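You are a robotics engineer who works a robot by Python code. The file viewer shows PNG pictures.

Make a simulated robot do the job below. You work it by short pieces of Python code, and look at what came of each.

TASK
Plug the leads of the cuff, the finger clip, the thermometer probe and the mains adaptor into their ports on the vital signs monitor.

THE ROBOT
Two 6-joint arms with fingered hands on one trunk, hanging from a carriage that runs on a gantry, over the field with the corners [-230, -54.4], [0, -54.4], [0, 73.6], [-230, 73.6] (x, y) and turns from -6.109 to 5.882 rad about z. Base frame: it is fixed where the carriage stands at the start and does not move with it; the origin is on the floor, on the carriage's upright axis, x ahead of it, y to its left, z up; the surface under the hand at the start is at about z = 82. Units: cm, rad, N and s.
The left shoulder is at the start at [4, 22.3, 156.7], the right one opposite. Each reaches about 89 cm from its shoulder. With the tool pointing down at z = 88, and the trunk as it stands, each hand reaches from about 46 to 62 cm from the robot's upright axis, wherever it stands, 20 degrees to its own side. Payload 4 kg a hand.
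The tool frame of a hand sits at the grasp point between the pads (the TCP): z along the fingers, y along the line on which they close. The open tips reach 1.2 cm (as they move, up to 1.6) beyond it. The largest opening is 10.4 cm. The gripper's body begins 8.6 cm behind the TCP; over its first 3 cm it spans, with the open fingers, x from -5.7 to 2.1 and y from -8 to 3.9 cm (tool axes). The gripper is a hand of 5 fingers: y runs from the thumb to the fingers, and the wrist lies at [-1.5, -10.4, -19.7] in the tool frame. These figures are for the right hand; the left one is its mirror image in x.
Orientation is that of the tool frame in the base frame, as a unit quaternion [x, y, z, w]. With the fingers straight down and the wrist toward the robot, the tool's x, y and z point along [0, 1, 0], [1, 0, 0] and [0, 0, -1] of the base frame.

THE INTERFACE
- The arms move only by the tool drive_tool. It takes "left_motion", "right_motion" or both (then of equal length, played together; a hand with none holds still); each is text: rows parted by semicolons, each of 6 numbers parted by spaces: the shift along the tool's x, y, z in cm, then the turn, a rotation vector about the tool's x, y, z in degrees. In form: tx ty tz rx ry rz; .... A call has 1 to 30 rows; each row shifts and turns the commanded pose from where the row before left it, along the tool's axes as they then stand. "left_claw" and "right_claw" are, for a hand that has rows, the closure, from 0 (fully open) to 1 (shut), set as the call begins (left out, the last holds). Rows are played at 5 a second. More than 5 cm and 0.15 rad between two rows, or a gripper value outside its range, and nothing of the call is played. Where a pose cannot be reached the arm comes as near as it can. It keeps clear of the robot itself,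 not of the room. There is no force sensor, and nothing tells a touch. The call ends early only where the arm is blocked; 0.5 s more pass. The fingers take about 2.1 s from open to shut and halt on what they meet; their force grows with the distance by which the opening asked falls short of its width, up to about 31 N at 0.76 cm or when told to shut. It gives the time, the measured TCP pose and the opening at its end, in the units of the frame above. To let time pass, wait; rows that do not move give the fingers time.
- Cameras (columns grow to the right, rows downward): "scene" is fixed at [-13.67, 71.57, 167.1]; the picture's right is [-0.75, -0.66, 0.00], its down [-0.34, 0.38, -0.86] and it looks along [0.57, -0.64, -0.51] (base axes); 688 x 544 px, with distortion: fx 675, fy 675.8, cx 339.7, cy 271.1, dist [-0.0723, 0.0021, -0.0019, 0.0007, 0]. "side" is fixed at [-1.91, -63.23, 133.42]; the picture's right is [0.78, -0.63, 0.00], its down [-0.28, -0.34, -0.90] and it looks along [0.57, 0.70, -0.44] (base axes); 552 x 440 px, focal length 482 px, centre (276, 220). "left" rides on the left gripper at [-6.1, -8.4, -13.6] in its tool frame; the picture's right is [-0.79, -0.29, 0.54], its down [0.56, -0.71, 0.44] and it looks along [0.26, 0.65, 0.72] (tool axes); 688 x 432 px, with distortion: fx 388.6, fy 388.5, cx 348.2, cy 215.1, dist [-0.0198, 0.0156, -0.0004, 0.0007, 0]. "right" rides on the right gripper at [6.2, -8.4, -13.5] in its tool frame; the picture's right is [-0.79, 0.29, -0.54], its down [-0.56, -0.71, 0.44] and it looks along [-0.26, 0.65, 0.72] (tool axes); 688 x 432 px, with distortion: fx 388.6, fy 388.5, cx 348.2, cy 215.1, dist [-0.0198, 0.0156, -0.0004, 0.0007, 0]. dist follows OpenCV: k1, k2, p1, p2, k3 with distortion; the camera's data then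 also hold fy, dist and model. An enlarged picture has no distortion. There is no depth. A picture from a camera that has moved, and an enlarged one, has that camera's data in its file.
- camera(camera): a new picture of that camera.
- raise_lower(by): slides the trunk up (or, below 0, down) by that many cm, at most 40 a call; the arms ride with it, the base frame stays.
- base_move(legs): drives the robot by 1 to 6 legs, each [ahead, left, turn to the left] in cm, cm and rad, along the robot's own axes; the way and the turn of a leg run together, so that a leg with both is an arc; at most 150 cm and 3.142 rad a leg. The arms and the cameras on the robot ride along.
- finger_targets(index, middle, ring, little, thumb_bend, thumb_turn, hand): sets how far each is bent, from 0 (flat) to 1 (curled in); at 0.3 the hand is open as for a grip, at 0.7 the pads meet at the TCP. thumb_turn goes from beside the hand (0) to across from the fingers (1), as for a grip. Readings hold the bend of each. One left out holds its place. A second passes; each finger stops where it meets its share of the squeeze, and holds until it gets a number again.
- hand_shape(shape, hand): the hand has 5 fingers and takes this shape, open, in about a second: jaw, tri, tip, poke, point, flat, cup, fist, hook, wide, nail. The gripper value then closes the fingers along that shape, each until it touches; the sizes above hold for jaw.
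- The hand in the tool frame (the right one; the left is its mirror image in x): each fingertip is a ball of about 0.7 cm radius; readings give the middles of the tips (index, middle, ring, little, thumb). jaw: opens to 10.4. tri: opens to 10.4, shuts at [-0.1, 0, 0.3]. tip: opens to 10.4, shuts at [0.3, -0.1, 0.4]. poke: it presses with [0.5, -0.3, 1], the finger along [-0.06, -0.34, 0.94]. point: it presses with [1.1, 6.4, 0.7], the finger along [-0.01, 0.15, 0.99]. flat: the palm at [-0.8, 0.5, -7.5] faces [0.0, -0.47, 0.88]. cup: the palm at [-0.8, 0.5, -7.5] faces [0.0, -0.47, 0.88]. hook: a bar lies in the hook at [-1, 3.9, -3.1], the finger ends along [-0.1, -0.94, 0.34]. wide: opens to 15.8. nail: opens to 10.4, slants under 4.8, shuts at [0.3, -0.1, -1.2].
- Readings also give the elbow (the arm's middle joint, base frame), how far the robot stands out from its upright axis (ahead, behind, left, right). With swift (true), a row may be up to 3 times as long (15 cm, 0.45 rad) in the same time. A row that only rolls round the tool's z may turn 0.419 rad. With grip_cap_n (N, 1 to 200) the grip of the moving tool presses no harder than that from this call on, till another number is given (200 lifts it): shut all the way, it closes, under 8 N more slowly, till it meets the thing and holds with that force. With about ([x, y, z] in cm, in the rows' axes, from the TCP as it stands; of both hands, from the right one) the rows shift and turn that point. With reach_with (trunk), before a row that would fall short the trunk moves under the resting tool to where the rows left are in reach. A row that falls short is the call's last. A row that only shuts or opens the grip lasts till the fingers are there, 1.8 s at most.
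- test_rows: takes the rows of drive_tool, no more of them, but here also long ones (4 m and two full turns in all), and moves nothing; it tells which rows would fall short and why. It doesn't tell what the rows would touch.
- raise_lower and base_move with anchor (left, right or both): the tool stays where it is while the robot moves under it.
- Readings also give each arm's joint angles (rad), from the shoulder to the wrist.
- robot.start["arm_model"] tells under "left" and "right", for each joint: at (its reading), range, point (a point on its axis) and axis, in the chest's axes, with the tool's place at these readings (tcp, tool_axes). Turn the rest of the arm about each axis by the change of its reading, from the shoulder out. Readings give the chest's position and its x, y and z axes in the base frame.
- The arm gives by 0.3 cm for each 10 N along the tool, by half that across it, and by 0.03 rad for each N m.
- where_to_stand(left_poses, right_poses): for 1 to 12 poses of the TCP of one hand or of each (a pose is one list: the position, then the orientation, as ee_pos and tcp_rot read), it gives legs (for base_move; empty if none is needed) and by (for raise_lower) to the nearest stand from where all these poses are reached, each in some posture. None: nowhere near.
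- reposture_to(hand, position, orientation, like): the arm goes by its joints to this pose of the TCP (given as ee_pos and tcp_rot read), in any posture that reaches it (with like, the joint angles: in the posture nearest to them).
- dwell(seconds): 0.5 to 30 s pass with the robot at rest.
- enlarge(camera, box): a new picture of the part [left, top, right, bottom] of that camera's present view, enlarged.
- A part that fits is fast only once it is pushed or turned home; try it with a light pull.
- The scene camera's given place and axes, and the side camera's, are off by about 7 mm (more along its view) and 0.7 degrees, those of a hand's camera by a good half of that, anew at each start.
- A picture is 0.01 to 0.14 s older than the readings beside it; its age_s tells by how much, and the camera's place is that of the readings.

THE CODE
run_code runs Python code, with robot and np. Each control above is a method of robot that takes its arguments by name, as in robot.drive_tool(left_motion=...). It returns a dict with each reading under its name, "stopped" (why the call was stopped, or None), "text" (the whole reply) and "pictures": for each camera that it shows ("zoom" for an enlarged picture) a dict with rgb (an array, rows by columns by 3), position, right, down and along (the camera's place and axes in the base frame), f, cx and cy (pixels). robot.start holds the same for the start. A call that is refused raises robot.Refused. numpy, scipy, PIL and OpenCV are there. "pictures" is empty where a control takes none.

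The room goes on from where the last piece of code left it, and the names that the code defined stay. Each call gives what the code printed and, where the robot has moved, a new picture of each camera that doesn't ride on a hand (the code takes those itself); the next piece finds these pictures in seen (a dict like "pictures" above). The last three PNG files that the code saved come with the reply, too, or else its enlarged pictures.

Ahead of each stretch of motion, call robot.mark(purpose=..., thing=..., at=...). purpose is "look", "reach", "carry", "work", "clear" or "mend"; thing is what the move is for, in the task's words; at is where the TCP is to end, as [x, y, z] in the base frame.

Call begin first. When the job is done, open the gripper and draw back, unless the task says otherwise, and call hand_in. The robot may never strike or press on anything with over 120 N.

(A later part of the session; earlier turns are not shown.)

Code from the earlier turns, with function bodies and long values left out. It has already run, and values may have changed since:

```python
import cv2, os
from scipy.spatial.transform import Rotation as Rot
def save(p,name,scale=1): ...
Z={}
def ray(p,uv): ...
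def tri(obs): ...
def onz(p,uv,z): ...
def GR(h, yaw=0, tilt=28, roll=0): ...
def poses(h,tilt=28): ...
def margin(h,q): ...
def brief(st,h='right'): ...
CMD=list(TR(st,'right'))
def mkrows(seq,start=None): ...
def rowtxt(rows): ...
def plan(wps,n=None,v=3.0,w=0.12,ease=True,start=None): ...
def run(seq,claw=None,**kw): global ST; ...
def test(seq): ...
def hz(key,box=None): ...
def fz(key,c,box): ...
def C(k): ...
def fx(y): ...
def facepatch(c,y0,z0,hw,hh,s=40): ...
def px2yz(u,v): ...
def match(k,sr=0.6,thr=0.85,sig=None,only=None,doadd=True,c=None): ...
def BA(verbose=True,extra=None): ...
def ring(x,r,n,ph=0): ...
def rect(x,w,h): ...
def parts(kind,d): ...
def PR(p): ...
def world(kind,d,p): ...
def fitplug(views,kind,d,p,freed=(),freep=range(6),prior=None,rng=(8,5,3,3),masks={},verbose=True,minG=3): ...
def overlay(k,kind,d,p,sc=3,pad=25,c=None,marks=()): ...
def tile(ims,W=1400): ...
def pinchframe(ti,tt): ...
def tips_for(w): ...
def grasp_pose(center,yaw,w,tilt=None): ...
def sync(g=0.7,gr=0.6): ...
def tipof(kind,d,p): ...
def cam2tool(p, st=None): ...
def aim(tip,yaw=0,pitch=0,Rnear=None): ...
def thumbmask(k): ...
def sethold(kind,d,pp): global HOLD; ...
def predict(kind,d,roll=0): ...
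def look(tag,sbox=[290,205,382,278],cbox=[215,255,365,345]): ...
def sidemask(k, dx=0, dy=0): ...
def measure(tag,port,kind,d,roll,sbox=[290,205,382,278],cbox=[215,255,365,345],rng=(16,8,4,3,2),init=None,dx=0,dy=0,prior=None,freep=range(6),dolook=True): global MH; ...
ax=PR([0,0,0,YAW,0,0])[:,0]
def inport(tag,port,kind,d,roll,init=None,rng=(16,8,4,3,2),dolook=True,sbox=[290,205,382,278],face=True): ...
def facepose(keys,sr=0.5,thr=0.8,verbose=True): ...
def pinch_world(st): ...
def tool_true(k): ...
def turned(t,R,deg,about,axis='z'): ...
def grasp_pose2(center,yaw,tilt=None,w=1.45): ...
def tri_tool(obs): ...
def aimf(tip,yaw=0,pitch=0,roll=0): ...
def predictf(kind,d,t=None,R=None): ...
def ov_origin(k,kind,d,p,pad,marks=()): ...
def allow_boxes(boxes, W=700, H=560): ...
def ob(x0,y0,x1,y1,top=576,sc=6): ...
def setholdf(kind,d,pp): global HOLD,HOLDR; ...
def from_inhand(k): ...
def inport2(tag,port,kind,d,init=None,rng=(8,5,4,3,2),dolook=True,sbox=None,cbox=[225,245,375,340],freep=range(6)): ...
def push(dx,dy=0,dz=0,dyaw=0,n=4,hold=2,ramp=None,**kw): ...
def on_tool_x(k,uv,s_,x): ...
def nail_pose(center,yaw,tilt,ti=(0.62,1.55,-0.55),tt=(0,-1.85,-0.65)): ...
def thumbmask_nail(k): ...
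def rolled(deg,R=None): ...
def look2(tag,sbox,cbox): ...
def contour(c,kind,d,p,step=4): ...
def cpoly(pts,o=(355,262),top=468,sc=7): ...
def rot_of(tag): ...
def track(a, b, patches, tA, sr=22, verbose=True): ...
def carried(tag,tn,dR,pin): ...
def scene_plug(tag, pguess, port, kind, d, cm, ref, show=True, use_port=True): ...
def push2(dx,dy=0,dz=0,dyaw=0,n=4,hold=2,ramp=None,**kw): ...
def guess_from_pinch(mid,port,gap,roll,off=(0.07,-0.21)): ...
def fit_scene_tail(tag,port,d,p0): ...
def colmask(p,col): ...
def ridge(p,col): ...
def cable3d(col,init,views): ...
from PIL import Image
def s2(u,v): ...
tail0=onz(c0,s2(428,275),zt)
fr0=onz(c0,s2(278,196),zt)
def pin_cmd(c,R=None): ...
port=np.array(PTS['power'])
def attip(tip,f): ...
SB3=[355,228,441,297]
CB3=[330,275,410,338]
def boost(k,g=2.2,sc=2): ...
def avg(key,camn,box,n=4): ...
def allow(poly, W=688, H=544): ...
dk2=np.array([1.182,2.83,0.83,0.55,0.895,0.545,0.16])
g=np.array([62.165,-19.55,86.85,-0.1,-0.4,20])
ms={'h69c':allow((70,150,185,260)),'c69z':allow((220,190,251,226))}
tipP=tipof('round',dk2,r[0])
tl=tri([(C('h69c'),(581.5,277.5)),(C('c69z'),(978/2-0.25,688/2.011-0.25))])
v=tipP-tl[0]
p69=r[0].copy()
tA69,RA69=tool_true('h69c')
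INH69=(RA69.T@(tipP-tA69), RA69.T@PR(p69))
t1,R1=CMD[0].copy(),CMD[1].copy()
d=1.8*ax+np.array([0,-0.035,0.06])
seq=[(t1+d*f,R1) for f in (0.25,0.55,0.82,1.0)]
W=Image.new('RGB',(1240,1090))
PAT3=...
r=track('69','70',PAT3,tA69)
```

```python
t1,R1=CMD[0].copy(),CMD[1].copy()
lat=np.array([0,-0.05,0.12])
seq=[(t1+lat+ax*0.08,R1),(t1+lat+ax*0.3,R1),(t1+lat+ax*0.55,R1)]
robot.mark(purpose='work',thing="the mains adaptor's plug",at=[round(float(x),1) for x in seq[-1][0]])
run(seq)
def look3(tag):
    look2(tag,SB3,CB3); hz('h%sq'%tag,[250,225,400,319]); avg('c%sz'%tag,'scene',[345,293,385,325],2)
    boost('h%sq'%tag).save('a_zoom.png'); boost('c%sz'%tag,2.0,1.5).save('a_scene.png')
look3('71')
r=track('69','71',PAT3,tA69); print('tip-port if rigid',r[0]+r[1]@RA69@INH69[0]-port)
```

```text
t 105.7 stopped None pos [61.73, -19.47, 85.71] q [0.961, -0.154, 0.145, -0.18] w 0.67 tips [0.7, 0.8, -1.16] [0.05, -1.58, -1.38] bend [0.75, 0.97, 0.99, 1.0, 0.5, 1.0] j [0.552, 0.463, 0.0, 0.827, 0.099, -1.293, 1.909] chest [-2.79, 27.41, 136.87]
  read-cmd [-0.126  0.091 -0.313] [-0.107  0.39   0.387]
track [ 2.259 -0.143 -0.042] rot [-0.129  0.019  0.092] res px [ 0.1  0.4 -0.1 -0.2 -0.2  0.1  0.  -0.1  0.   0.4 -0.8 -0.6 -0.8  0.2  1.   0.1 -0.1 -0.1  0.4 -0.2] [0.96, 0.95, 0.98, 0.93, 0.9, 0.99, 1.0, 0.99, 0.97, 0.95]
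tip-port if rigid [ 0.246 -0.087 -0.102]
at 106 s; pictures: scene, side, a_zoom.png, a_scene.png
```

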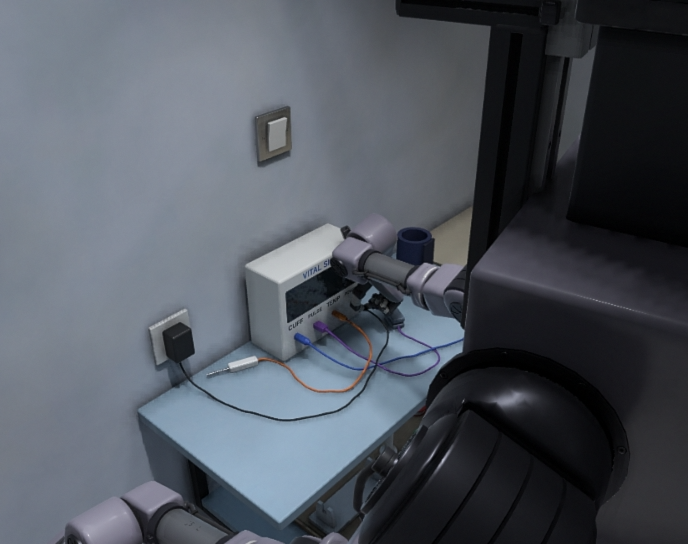

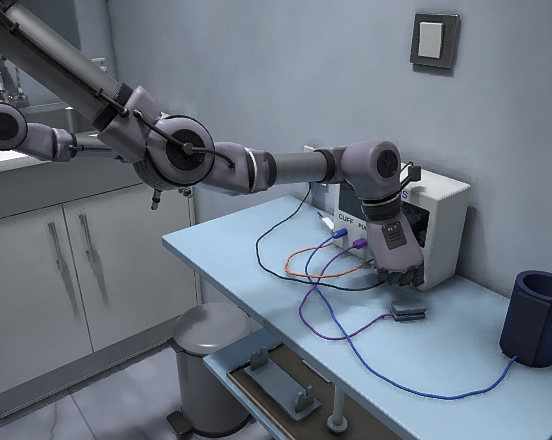

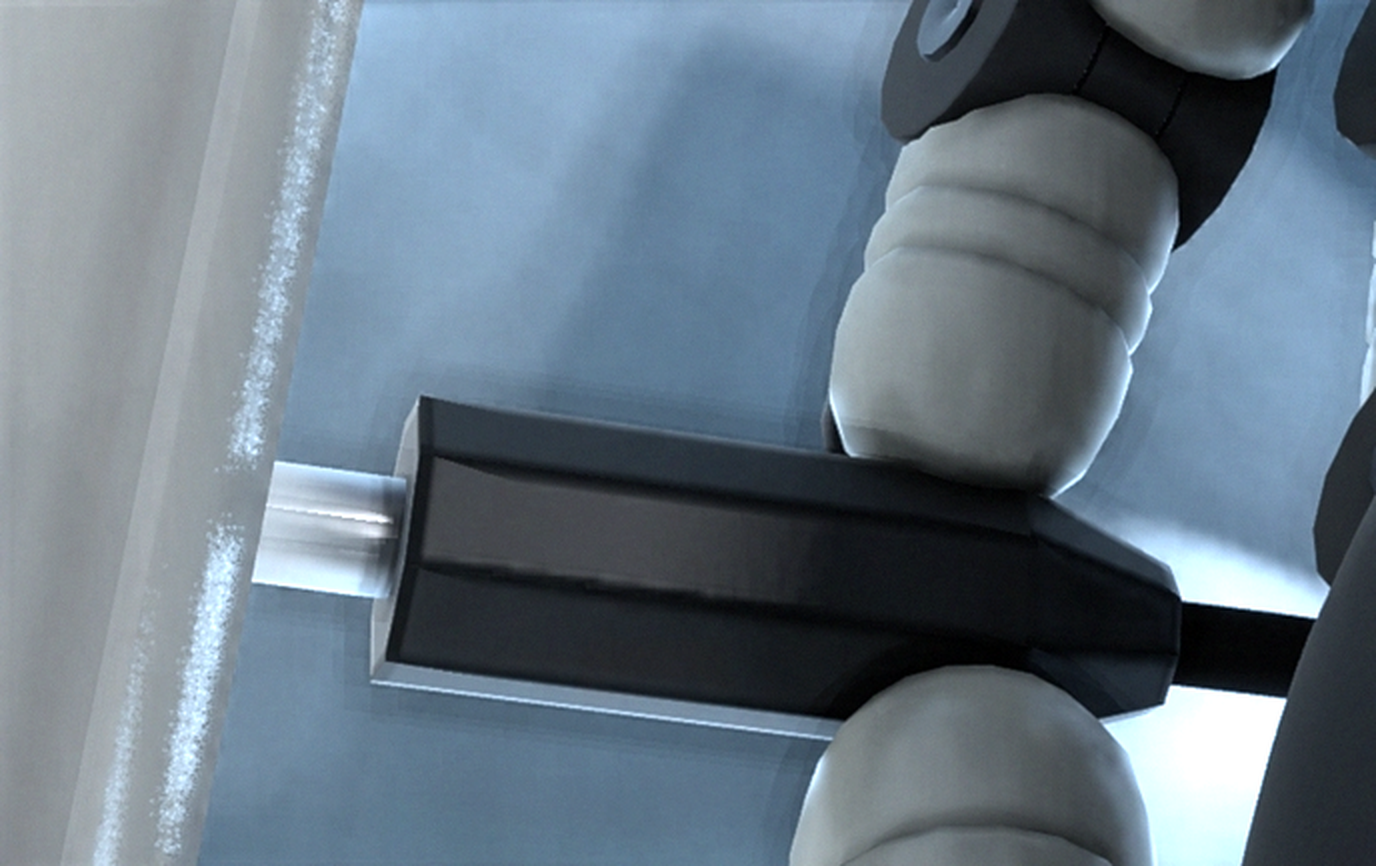

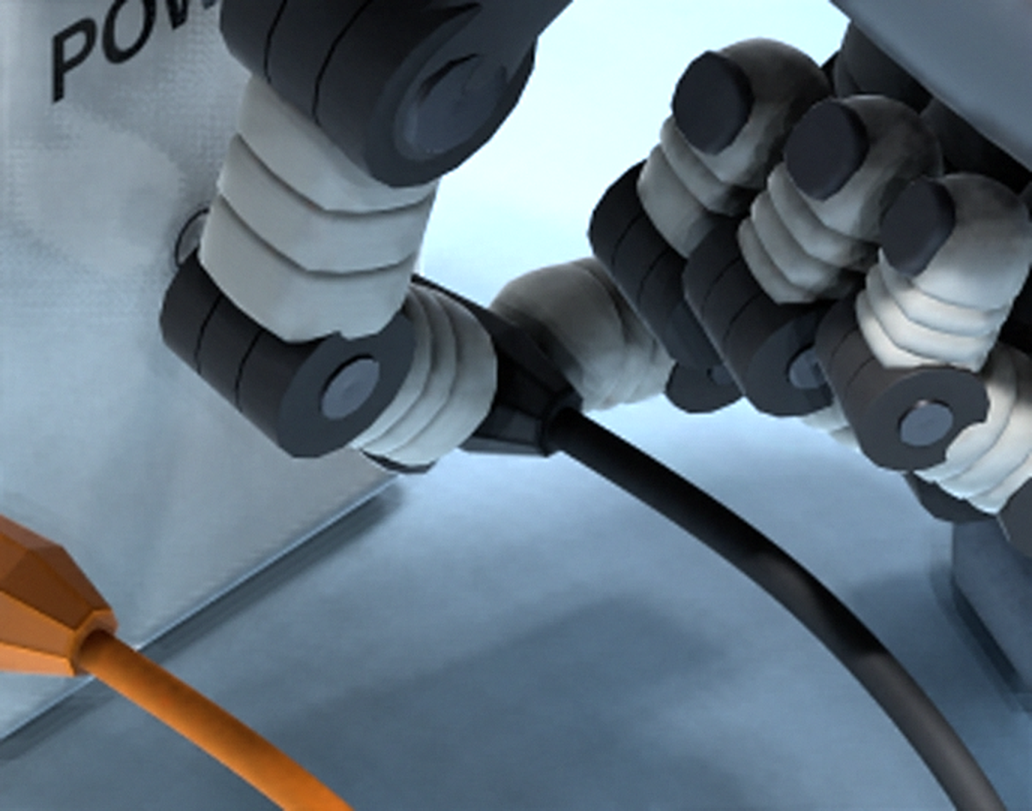

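```python
def push3(dx,dy,dz,dyaw,fr,lr,hold=1,**kw):
    t1,R1=CMD[0].copy(),CMD[1].copy(); pc=t1+R1@np.array([0.37,-0.35,-1.27]); seq=[]
    for f,l in zip(fr,lr):
        Q=Rot.from_euler('z',dyaw*l,degrees=True).as_matrix()
        seq.append((pc+Q@(t1-pc)+ax*dx*f+np.array([0,dy,dz])*l,Q@R1))
    seq+= [seq[-1]]*hold
    return seq
def inhand(k,g):
    mk=thumbmask_nail(k)+allow((205,100,688,400))
    tt_,Rt_=tool_true(k)
    Rp=Rt_@g[1]; p=np.r_[tt_+Rt_@g[0]-dk2[4]*Rp[:,0],Rot.from_matrix(Rp).as_euler('ZYX',degrees=True)]
    r=fitplug([k],'round',dk2,p,freed=(),freep=[0,1,3],rng=(14,8,5,3),masks={k:thumbmask_nail(k)+[[(0,0),(165,0),(165,432),(0,432)]]},verbose=False)
    print('in-hand change: along %.3f left %.3f yaw %.2f'%(r[0][0]-p[0],r[0][1]-p[1],r[0][3]-p[3])); return r[0]-p
inhand('h69c',INH69); inhand('h71c',INH69)
seq=push3(1.15,0.10,0.10,-3.5,[0.12,0.32,0.55,0.78,1.0],[0.35,0.7,0.95,1,1],hold=1)
robot.mark(purpose='work',thing="the mains adaptor's plug",at=[round(float(x),1) for x in seq[-1][0]])
run(seq,claw=1.0,grip_cap_n=12)
look3('72')
r=track('69','72',PAT3,tA69); print('tip-port if rigid',r[0]+r[1]@RA69@INH69[0]-port, 'pinch',r[0]+r[1]@RA69@(INH69[0]-3.45*INH69[1][:,0])-port)
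```

```text
in-hand change: along -0.021 left -0.006 yaw 0.50
in-hand change: along -0.099 left 0.061 yaw 1.98
t 107.2 stopped None pos [62.47, -19.51, 85.69] q [0.955, -0.187, 0.152, -0.174] w 0.57 tips [0.76, 0.69, -1.24] [-0.22, -1.35, -1.36] bend [0.75, 1.0, 1.0, 1.0, 0.5, 1.0] j [0.611, 0.445, 0.0, 0.738, 0.063, -1.276, 1.969] chest [-2.96, 27.27, 136.81]
  read-cmd [-0.548 -0.044 -0.433] [-0.196  0.316 -0.096]
track [ 2.796 -0.106  0.171] rot [ 0.749 -0.129  0.072] res px [ -1.   -0.1   2.    6.3   0.9   0.2   0.2  -0.7  -0.4  -0.8  -5.1 -12.8   0.1 -11.2  13.6   7.3  -7.9  12.2  19.6   1. ] [0.96, 0.9, 0.98, 0.93, 0.92, 0.91, 0.98, 0.89, 0.93, 0.9]
tip-port if rigid [ 0.761 -0.311  0.121] pinch [-2.678 -0.046  0.091]
at 107 s; pictures: scene, side, a_zoom.png, a_scene.png
```

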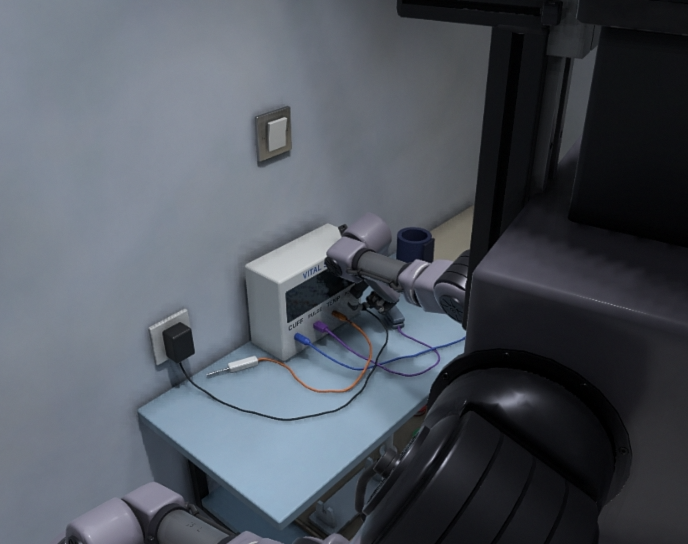

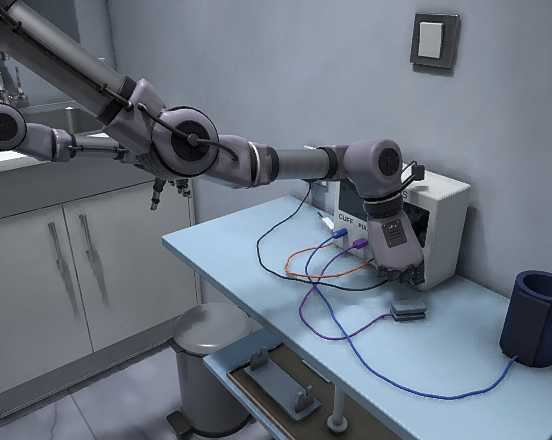

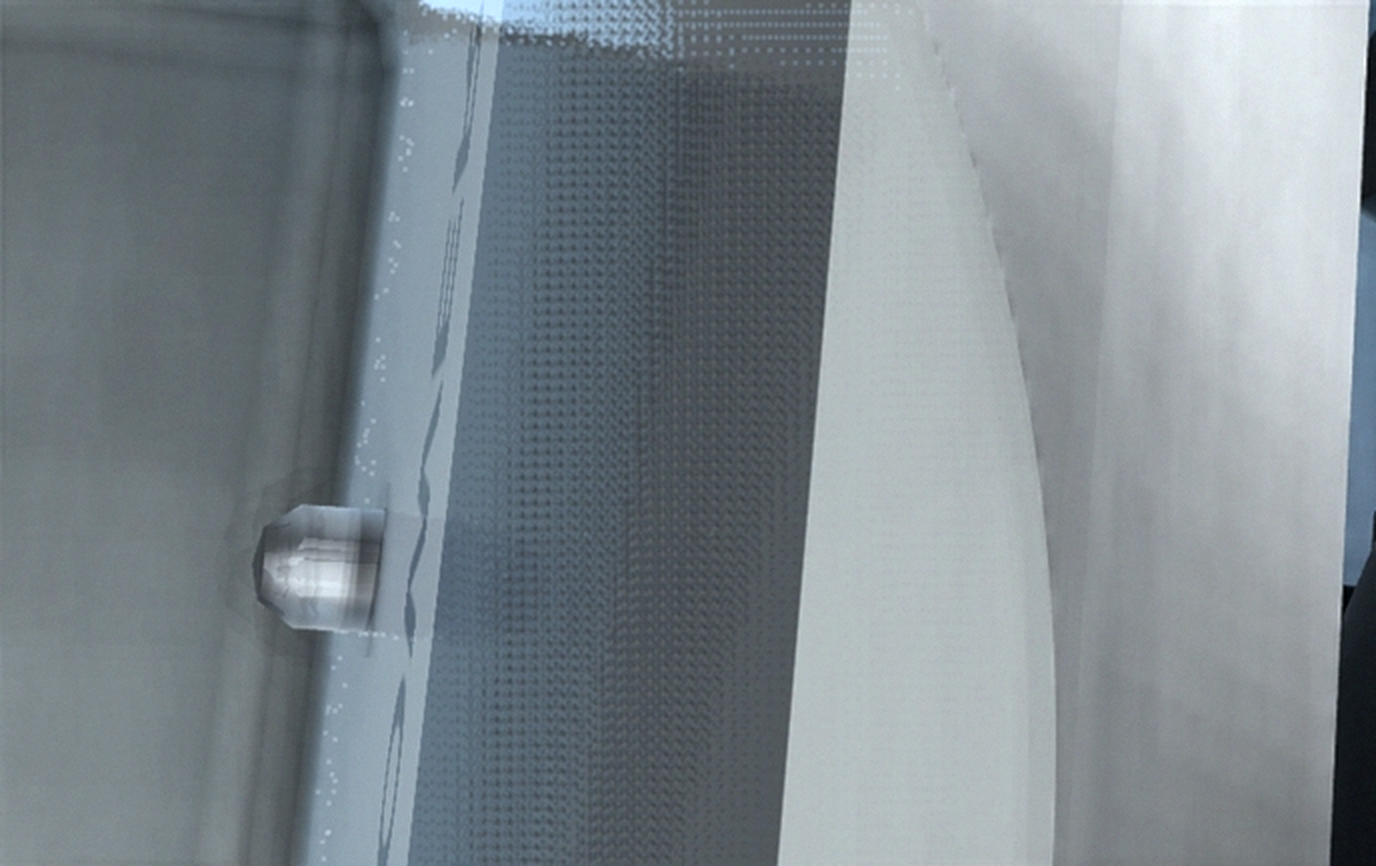

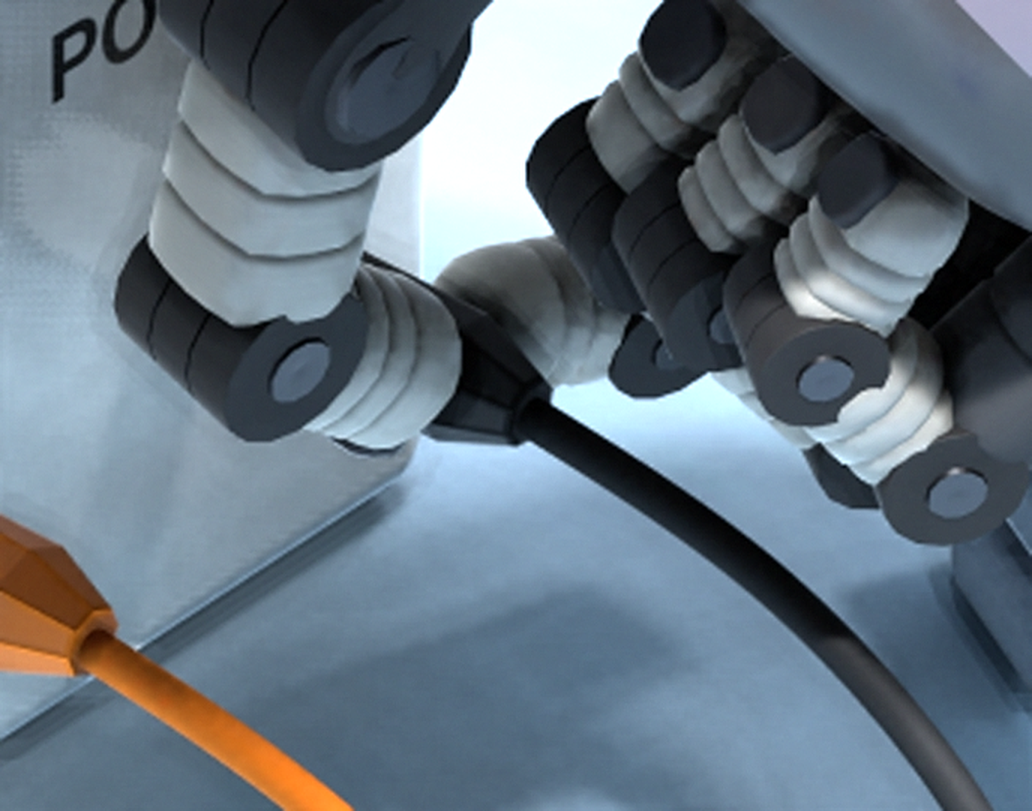

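```python
def tailshift(a,b,uv,hs=26):
    A=cv2.GaussianBlur(cv2.cvtColor(Z[a]['rgb'],cv2.COLOR_RGB2GRAY).astype(np.float32),(0,0),1); B=cv2.GaussianBlur(cv2.cvtColor(Z[b]['rgb'],cv2.COLOR_RGB2GRAY).astype(np.float32),(0,0),1)
    u,v=uv; T=A[v-hs:v+hs+1,u-hs:u+hs+1]; M=cv2.matchTemplate(B,T,cv2.TM_CCOEFF_NORMED); j,i=np.unravel_index(np.argmax(M),M.shape)
    sp=lambda a,b,c:0.5*(a-c)/(a-2*b+c)
    return np.array([i+hs+sp(*M[j,i-1:i+2]),j+hs+sp(*M[j-1:j+2,i])])-np.array(uv),M.max()
uv69=np.array([978/2-0.25,688/2.011-0.25]); Ltail=np.linalg.norm(tipP-tl[0])
def tailinfo(tag):
    d,sc=tailshift('c69z','c%sz'%tag,(486,346)); uv=uv69+d
    c=C('c%sz'%tag); o=np.array(c['position']); rr=ray(c,uv); rr=rr[1] if isinstance(rr,tuple) else rr
    out=[]
    for dy in (-0.1,0,0.1):
        yy=port[1]+0.013+dy; s=(yy-o[1])/rr[1]; X=o+s*rr; out.append('y%+.1f: depth %.3f z %+.3f'%(dy,X[0]+Ltail-port[0],X[2]-port[2]+0.018))
    print(tag,np.round(uv,1),'%.2f'%sc,' | '.join(out))
for t in ['69','70','71','72']: tailinfo(t)
PAT4=[('s',(322,377),18,(0.7,3.5,-2.5)),('s',(257,111),14,(0,0,-12)),('s',(170,143),14,(-2,0,-12)),('s',(128,27),14,(-2,-3,-14)),('c',(303,318),16,(0,-3.3,-1.8)),('c',(335,225),20,(0,-4,-4.5)),('c',(660,262),22,(-4.5,2,-9))]
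for t in ['71','72']:
    try:
        r=track('69',t,PAT4[:3]+PAT4[4:],tA69); print(t,'pinch',r[0]+r[1]@RA69@(INH69[0]-3.45*INH69[1][:,0])-port)
    except Exception as e: print(e)
print('pinch69',tA69+RA69@(INH69[0]-3.45*INH69[1][:,0])-port)
W=Image.new('RGB',(1240,1090))
for i,k in enumerate(['71','72']):
    W.paste(Image.fromarray(np.clip(Z['s'+k]['rgb']*1.5,0,255).astype(np.uint8)),(0,545*i)); W.paste(Image.fromarray(np.clip(Z['c'+k]['rgb']*1.5,0,255).astype(np.uint8)),(552,545*i))
W.save('a_fix.png')
```

```text
69 [488.7 341.9] 1.00 y-0.1: depth -1.844 z -0.238 | y+0.0: depth -1.923 z -0.151 | y+0.1: depth -2.001 z -0.063
70 [387.6 294.7] 1.00 y-0.1: depth -0.044 z -0.265 | y+0.0: depth -0.125 z -0.178 | y+0.1: depth -0.206 z -0.090
71 [373.3 281.1] 0.99 y-0.1: depth 0.214 z -0.154 | y+0.0: depth 0.133 z -0.066 | y+0.1: depth 0.053 z +0.021
72 [351.5 274.2] 0.97 y-0.1: depth 0.605 z -0.213 | y+0.0: depth 0.523 z -0.126 | y+0.1: depth 0.442 z -0.038
track [ 2.242 -0.145 -0.036] rot [-0.143  0.05   0.143] res px [-0.1  0.4 -0.  -0.3  0.   0.2 -0.2 -0.6 -0.3  0.2  0.7  0. ] [0.96, 0.93, 0.9, 0.99, 1.0, 0.99]
71 pinch [-3.219 -0.066 -0.115]
track [ 2.704 -0.198 -0.111] rot [-0.597  1.009  0.574] res px [-0.1  6.6 -0.3  0.1 -0.1  0.1 -2.2 -1.2 -0.5  0.1 10.3 -2.2] [0.96, 0.93, 0.92, 0.91, 0.98, 0.97]
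72 pinch [-2.748 -0.112 -0.189]
pinch69 [-5.46   0.074 -0.079]
at 107 s; pictures: a_fix.png
```

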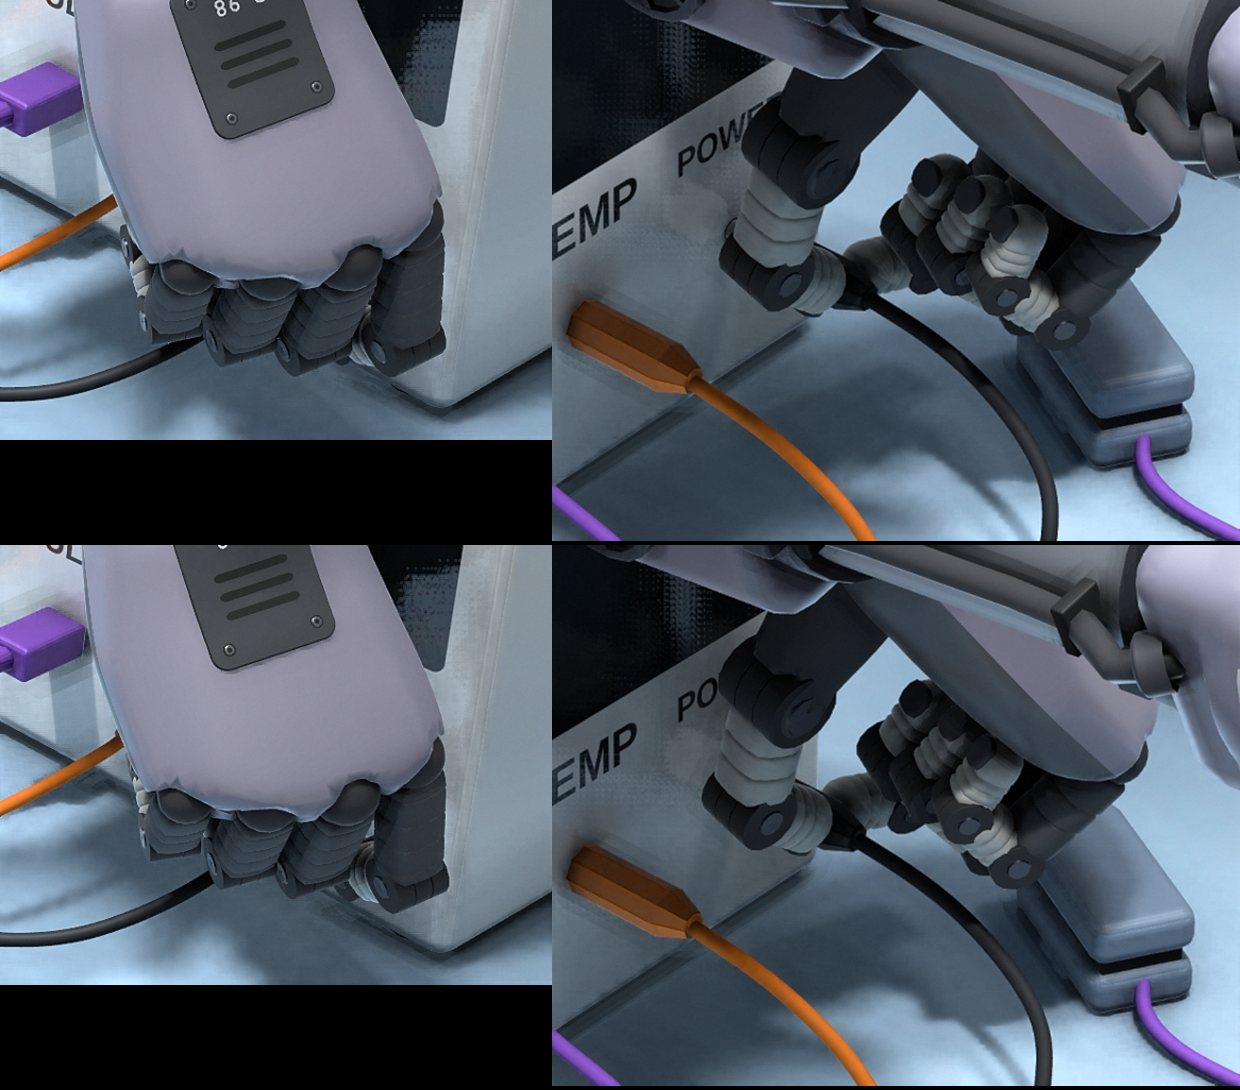

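```python
seq=push3(0.5,0.10,0.2,-1.0,[0.1,0.45,0.8,1.0],[0.7,1,1,1],hold=1)
robot.mark(purpose='work',thing="the mains adaptor's plug",at=[round(float(x),1) for x in seq[-1][0]])
run(seq)
look2('73',SB3,CB3); avg('c73z','scene',[345,293,385,325],2); boost('c73z',2.0,1.5).save('a_scene.png')
tailinfo('73')
r=track('69','73',PAT4[:3]+PAT4[4:],tA69,sr=28); print('pinch',r[0]+r[1]@RA69@(INH69[0]-3.45*INH69[1][:,0])-port)
W=Image.new('RGB',(1240,545))
for i,k in enumerate(['73']):
    W.paste(Image.fromarray(np.clip(Z['s'+k]['rgb']*1.5,0,255).astype(np.uint8)),(0,545*i)); W.paste(Image.fromarray(np.clip(Z['c'+k]['rgb']*1.5,0,255).astype(np.uint8)),(552,545*i))
W.save('a_fix.png')
```

```text
t 108.2 stopped None pos [62.89, -19.39, 85.97] q [0.953, -0.193, 0.153, -0.174] w 0.56 tips [0.76, 0.69, -1.24] [-0.22, -1.35, -1.36] bend [0.75, 1.0, 1.0, 1.0, 0.5, 1.0] j [0.635, 0.442, 0.0, 0.709, 0.052, -1.269, 1.979] chest [-2.99, 27.3, 136.81]
  read-cmd [-0.631 -0.022 -0.353] [-0.069  0.293  0.185]
73 [325.1 252.9] 0.98 y-0.1: depth 1.084 z -0.071 | y+0.0: depth 1.002 z +0.016 | y+0.1: depth 0.920 z +0.104
track [ 3.146 -0.048  0.125] rot [-0.279  0.692  0.591] res px [-0.   5.  -0.6  0.2 -0.   0.  -2.1 -1.2 -0.4  0.1  9.8 -1. ] [0.94, 0.92, 0.88, 0.87, 0.97, 0.96]
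pinch [-2.315  0.031  0.046]
at 108 s; pictures: scene, side, a_scene.png, a_fix.png
```

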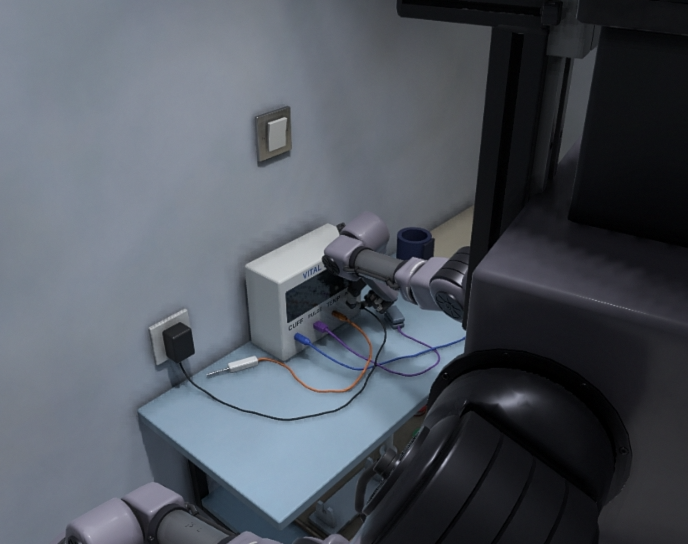

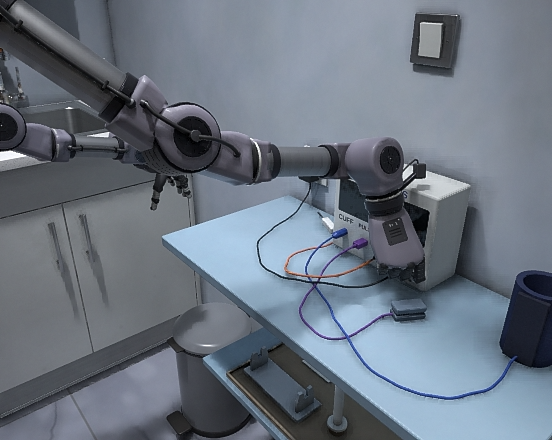

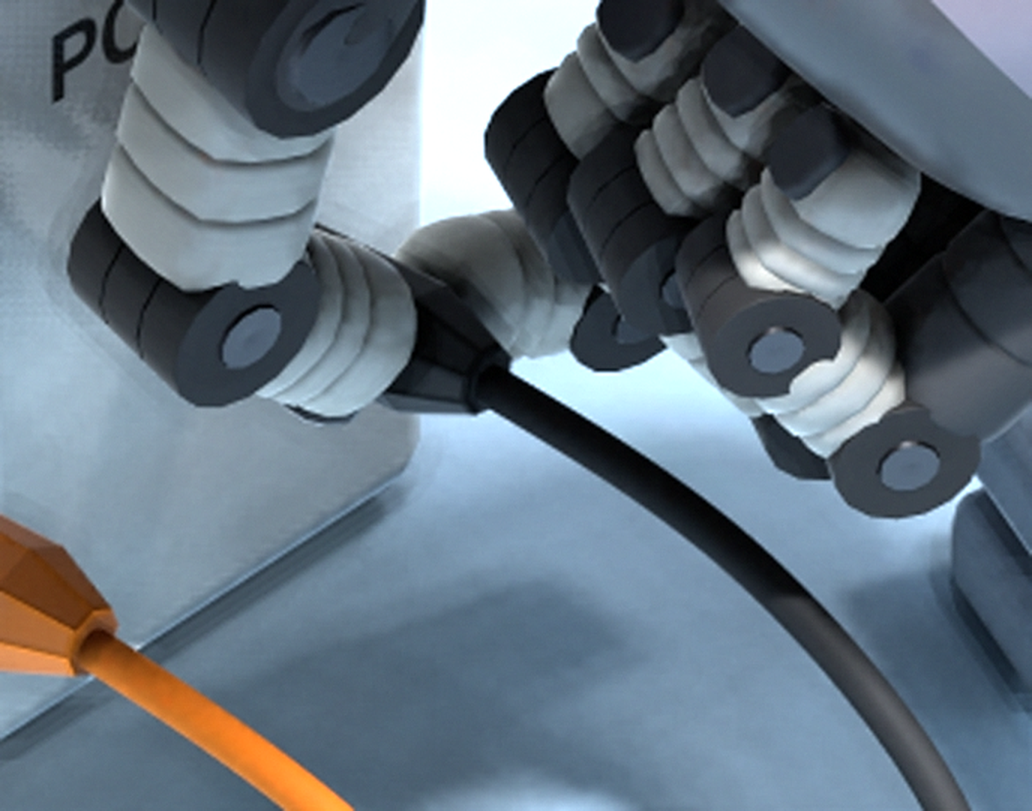

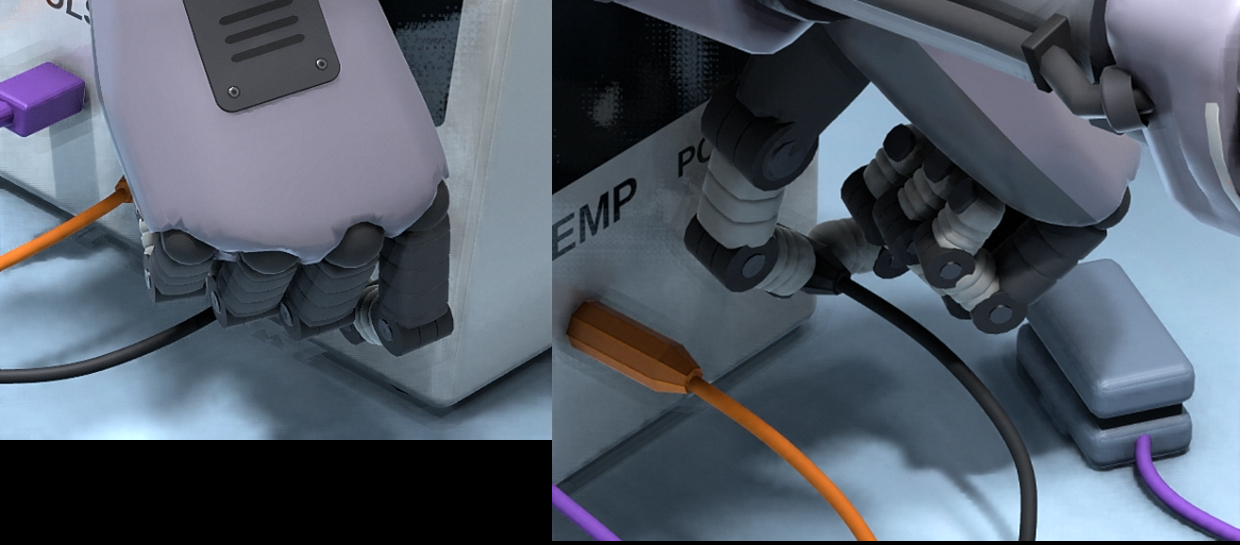

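```python
seq=push3(0.12,0,0,0,[1.0],[1],hold=1)
robot.mark(purpose='work',thing="the mains adaptor's plug",at=[round(float(x),1) for x in seq[-1][0]])
run(seq)
avg('c74z','scene',[345,293,385,325],2); tailinfo('74')
seq=push3(-0.85,-0.08,-0.25,2.5,[0.4,0.8,1.0],[0.4,0.85,1],hold=1)
robot.mark(purpose='work',thing="the mains adaptor's plug",at=[round(float(x),1) for x in seq[-1][0]])
run(seq)
look2('75',SB3,CB3); avg('c75z','scene',[345,293,385,325],2); boost('c75z',2.0,1.5).save('a_scene.png')
tailinfo('75')
```

```text
t 108.9 stopped None pos [62.93, -19.54, 85.99] q [0.954, -0.192, 0.153, -0.174] w 0.53 tips [0.76, 0.69, -1.24] [-0.22, -1.35, -1.36] bend [0.75, 1.0, 1.0, 1.0, 0.5, 1.0] j [0.641, 0.44, 0.0, 0.698, 0.049, -1.264, 1.976] chest [-2.96, 27.31, 136.82]
  read-cmd [-0.711 -0.171 -0.333] [-0.106  0.29   0.316]
74 [325. 253.] 0.97 y-0.1: depth 1.086 z -0.073 | y+0.0: depth 1.004 z +0.014 | y+0.1: depth 0.922 z +0.102
t 110.2 stopped None pos [62.62, -19.42, 86.05] q [0.956, -0.174, 0.151, -0.18] w 0.53 tips [0.76, 0.69, -1.24] [0.04, -1.38, -1.31] bend [0.75, 1.0, 1.0, 1.0, 0.5, 1.0] j [0.6, 0.452, 0.0, 0.757, 0.079, -1.274, 1.941] chest [-2.76, 27.28, 136.72]
  read-cmd [-0.163  0.025 -0.023] [ 0.231  0.055 -0.026]
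75 [323.6 254. ] 0.98 y-0.1: depth 1.110 z -0.101 | y+0.0: depth 1.028 z -0.014 | y+0.1: depth 0.946 z +0.074
at 110 s; pictures: scene, side, a_scene.png
```

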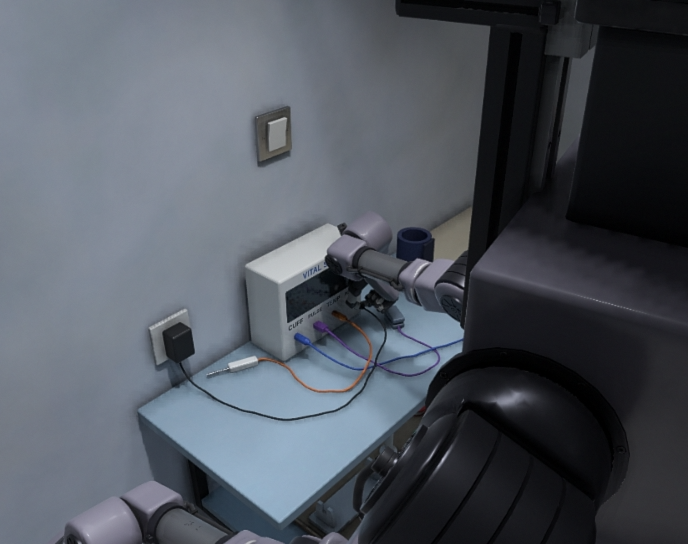

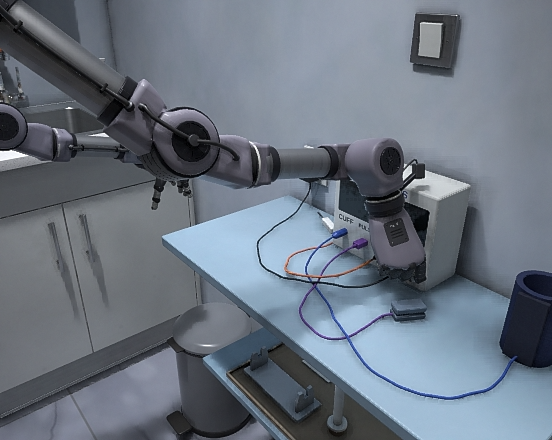

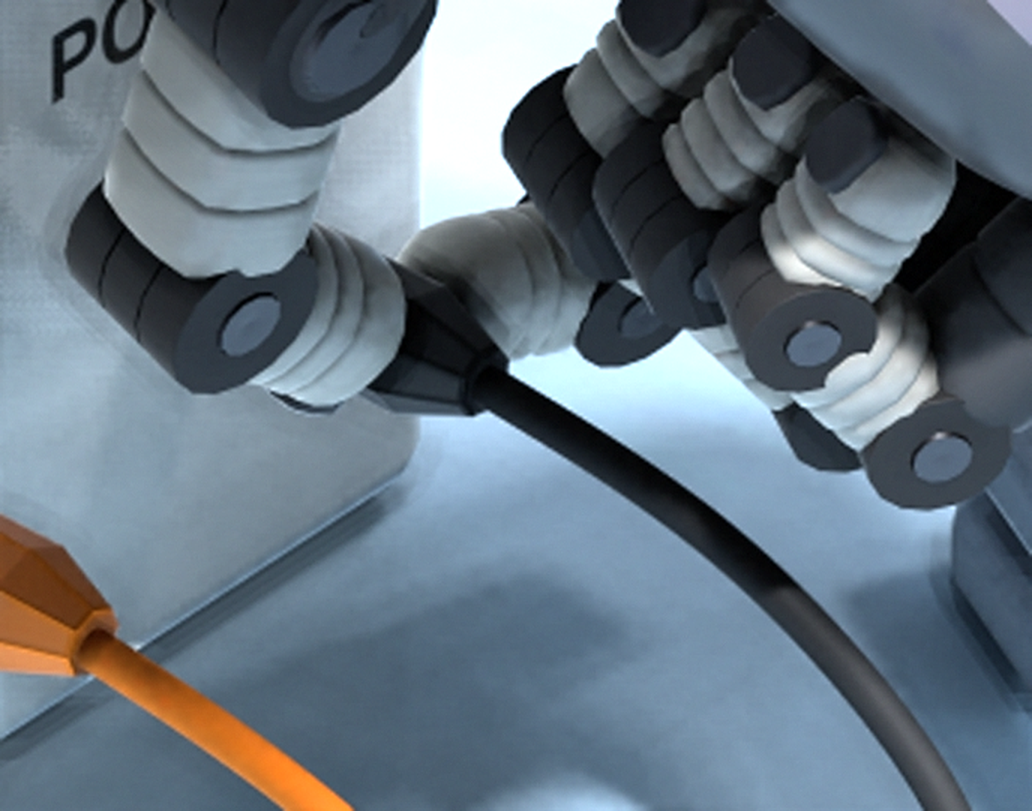

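```python
seq=push3(-0.27,0,-0.08,0.5,[0.6,1.0],[0.6,1],hold=1)
robot.mark(purpose='work',thing="the mains adaptor's plug",at=[round(float(x),1) for x in seq[-1][0]])
run(seq)
avg('c76z','scene',[345,293,385,325],2); tailinfo('76')
fz('cp76','scene',[195,330,400,440]); save(Z['cp76'],'a_scene.png',2)
fz('sp76','side',[245,195,385,307]); save(Z['sp76'],'a_side.png',2)
```

```text
t 110.9 stopped None pos [62.59, -19.46, 85.94] q [0.957, -0.169, 0.151, -0.18] w 0.52 tips [0.6, 0.71, -1.15] [0.09, -1.47, -1.28] bend [0.75, 1.0, 1.0, 1.0, 0.5, 1.0] j [0.59, 0.454, 0.0, 0.771, 0.084, -1.274, 1.934] chest [-2.71, 27.27, 136.72]
  read-cmd [ 0.079 -0.016 -0.053] [ 0.123 -0.029  0.042]
76 [322.9 257.9] 0.98 y-0.1: depth 1.121 z -0.171 | y+0.0: depth 1.039 z -0.084 | y+0.1: depth 0.957 z +0.004
at 111 s; pictures: scene, side, a_scene.png, a_side.png
```

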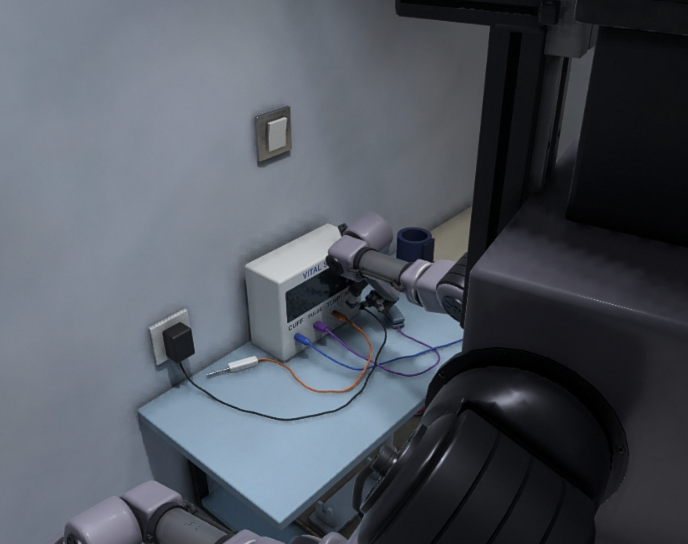

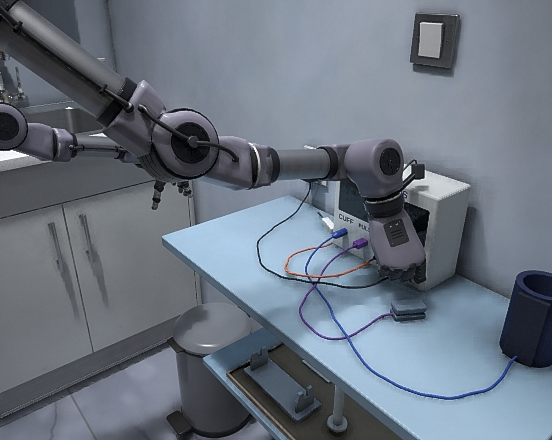

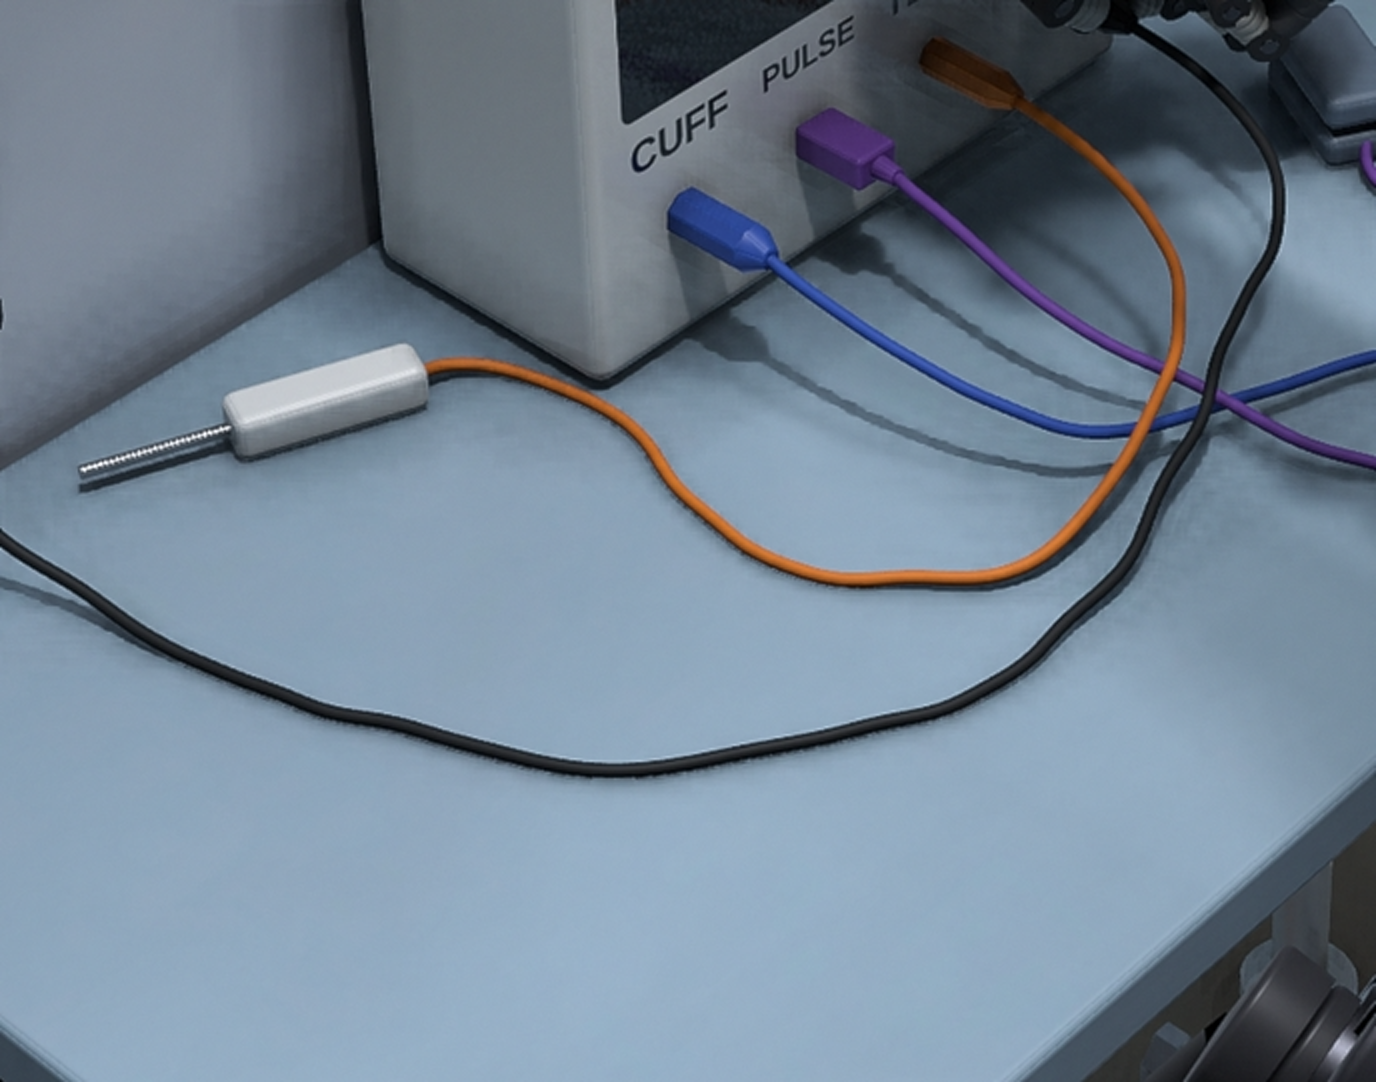

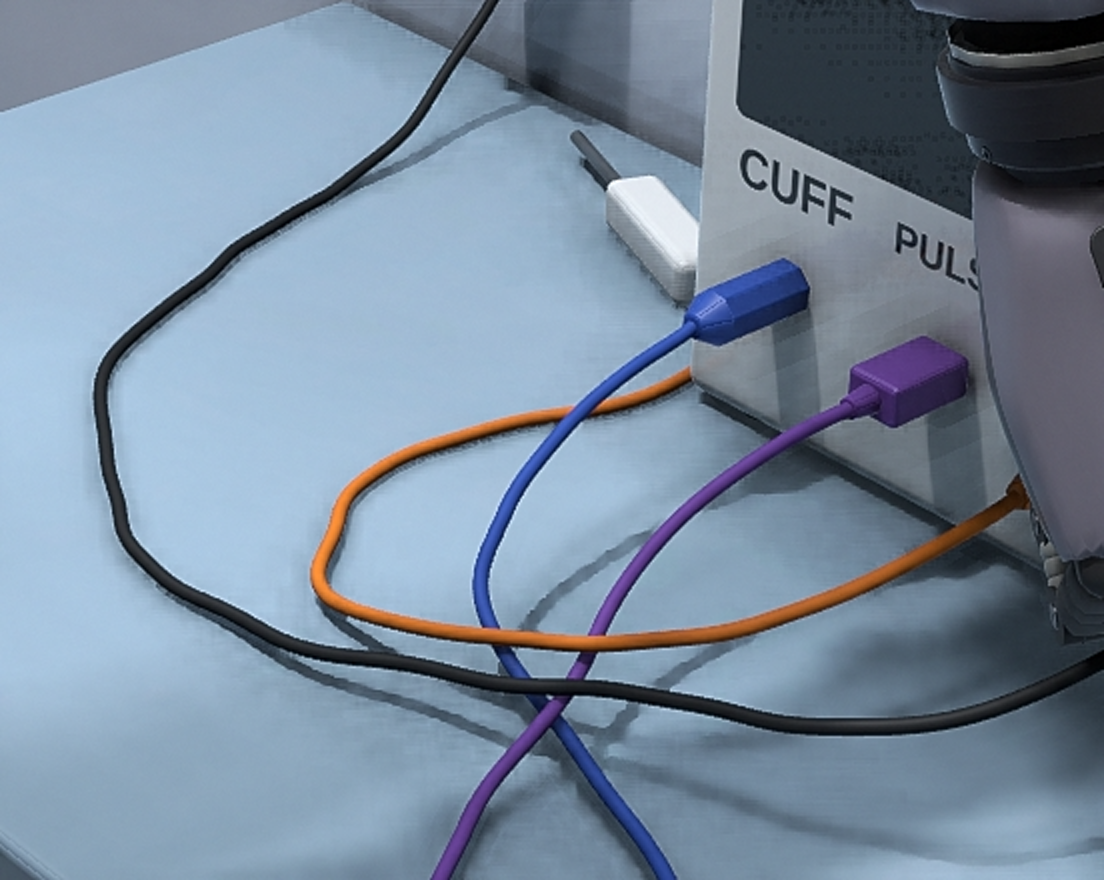

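```python
c=C('cp76')
def probe_pose(c,tail,fr,tip,s):
    P=[onz(c,(u/s,v/s),82.85) for u,v in (tail,fr,tip)]
    h=np.degrees(np.arctan2(*(P[2]-P[0])[[1,0]])); ce=(P[0]+P[1])/2
    print('tail',np.round(P[0],2),'tip',np.round(P[2],2),'heading %.1f (start 4.4)'%h,'centre shift',np.round(ce-(tail0+fr0)/2,2)); return P
P=probe_pose(c,(428,368),(230,428),(80,472),2)
LO=[]
for uv,z in [((470,364),82.7),((530,375),82.4),((590,400),82.25),((632,428),82.22),((660,462),82.22),((690,500),82.22),((745,546),82.22),((800,572),82.22),((870,579),82.22),((980,577),82.3),((1050,548),82.6),((1110,480),83.2),((1160,395),84.0),((1180,310),84.7),((1150,220),85.6),((1080,143),86.3),((1022,102),86.9)]:
    LO.append(onz(c,(uv[0]/2,uv[1]/2),z))
LO=np.array(LO); s=np.r_[0,np.cumsum(np.linalg.norm(np.diff(np.r_[[P[0]],LO],axis=0),axis=1))][1:]
for p,q in zip(LO,s): print(np.round(p,2),round(q,1))
print('black')
for uv,z in [((150,640),82.3),((330,712),82.22),((480,748),82.22),((620,770),82.22),((780,745),82.22),((930,712),82.22),((1030,660),82.4),((1130,560),83.0)]:
    print(np.round(onz(c,(uv[0]/2,uv[1]/2),z),2))
print('monitor corner',onz(c,(602/2,383/2),82.04))
```

```text
tail [69.38  3.68 82.85] tip [73.4  13.58 82.85] heading 67.9 (start 4.4) centre shift [ 2.95 -0.74  0.  ]
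[68.72  2.59 82.7 ] 1.3
[67.28  1.52 82.4 ] 3.1
[65.22  1.04 82.25] 5.2
[63.38  1.11 82.22] 7.1
[61.65  1.66 82.22] 8.9
[59.8   2.3  82.22] 10.8
[57.2   2.69 82.22] 13.5
[55.26  2.47 82.22] 15.4
[53.57  1.38 82.22] 17.4
[51.23 -0.67 82.3 ] 20.5
[50.33 -2.64 82.6 ] 22.7
[50.51 -5.48 83.2 ] 25.6
[51.26 -8.63 84.  ] 29.0
[ 52.81 -11.41  84.7 ] 32.2
[ 55.56 -13.31  85.6 ] 35.7
[ 59.1 -14.2  86.3] 39.4
[ 61.31 -14.03  86.9 ] 41.7
black
[66.8  16.49 82.3 ]
[60.94 15.06 82.22]
[56.84 13.32 82.22]
[53.41 11.42 82.22]
[50.85  7.9  82.22]
[48.67  4.28 82.22]
[47.85  1.07 82.4 ]
[48.01 -3.38 83.  ]
monitor corner [65.721  0.063 82.04 ]
at 111 s; pictures: none, as the robot has not moved
```

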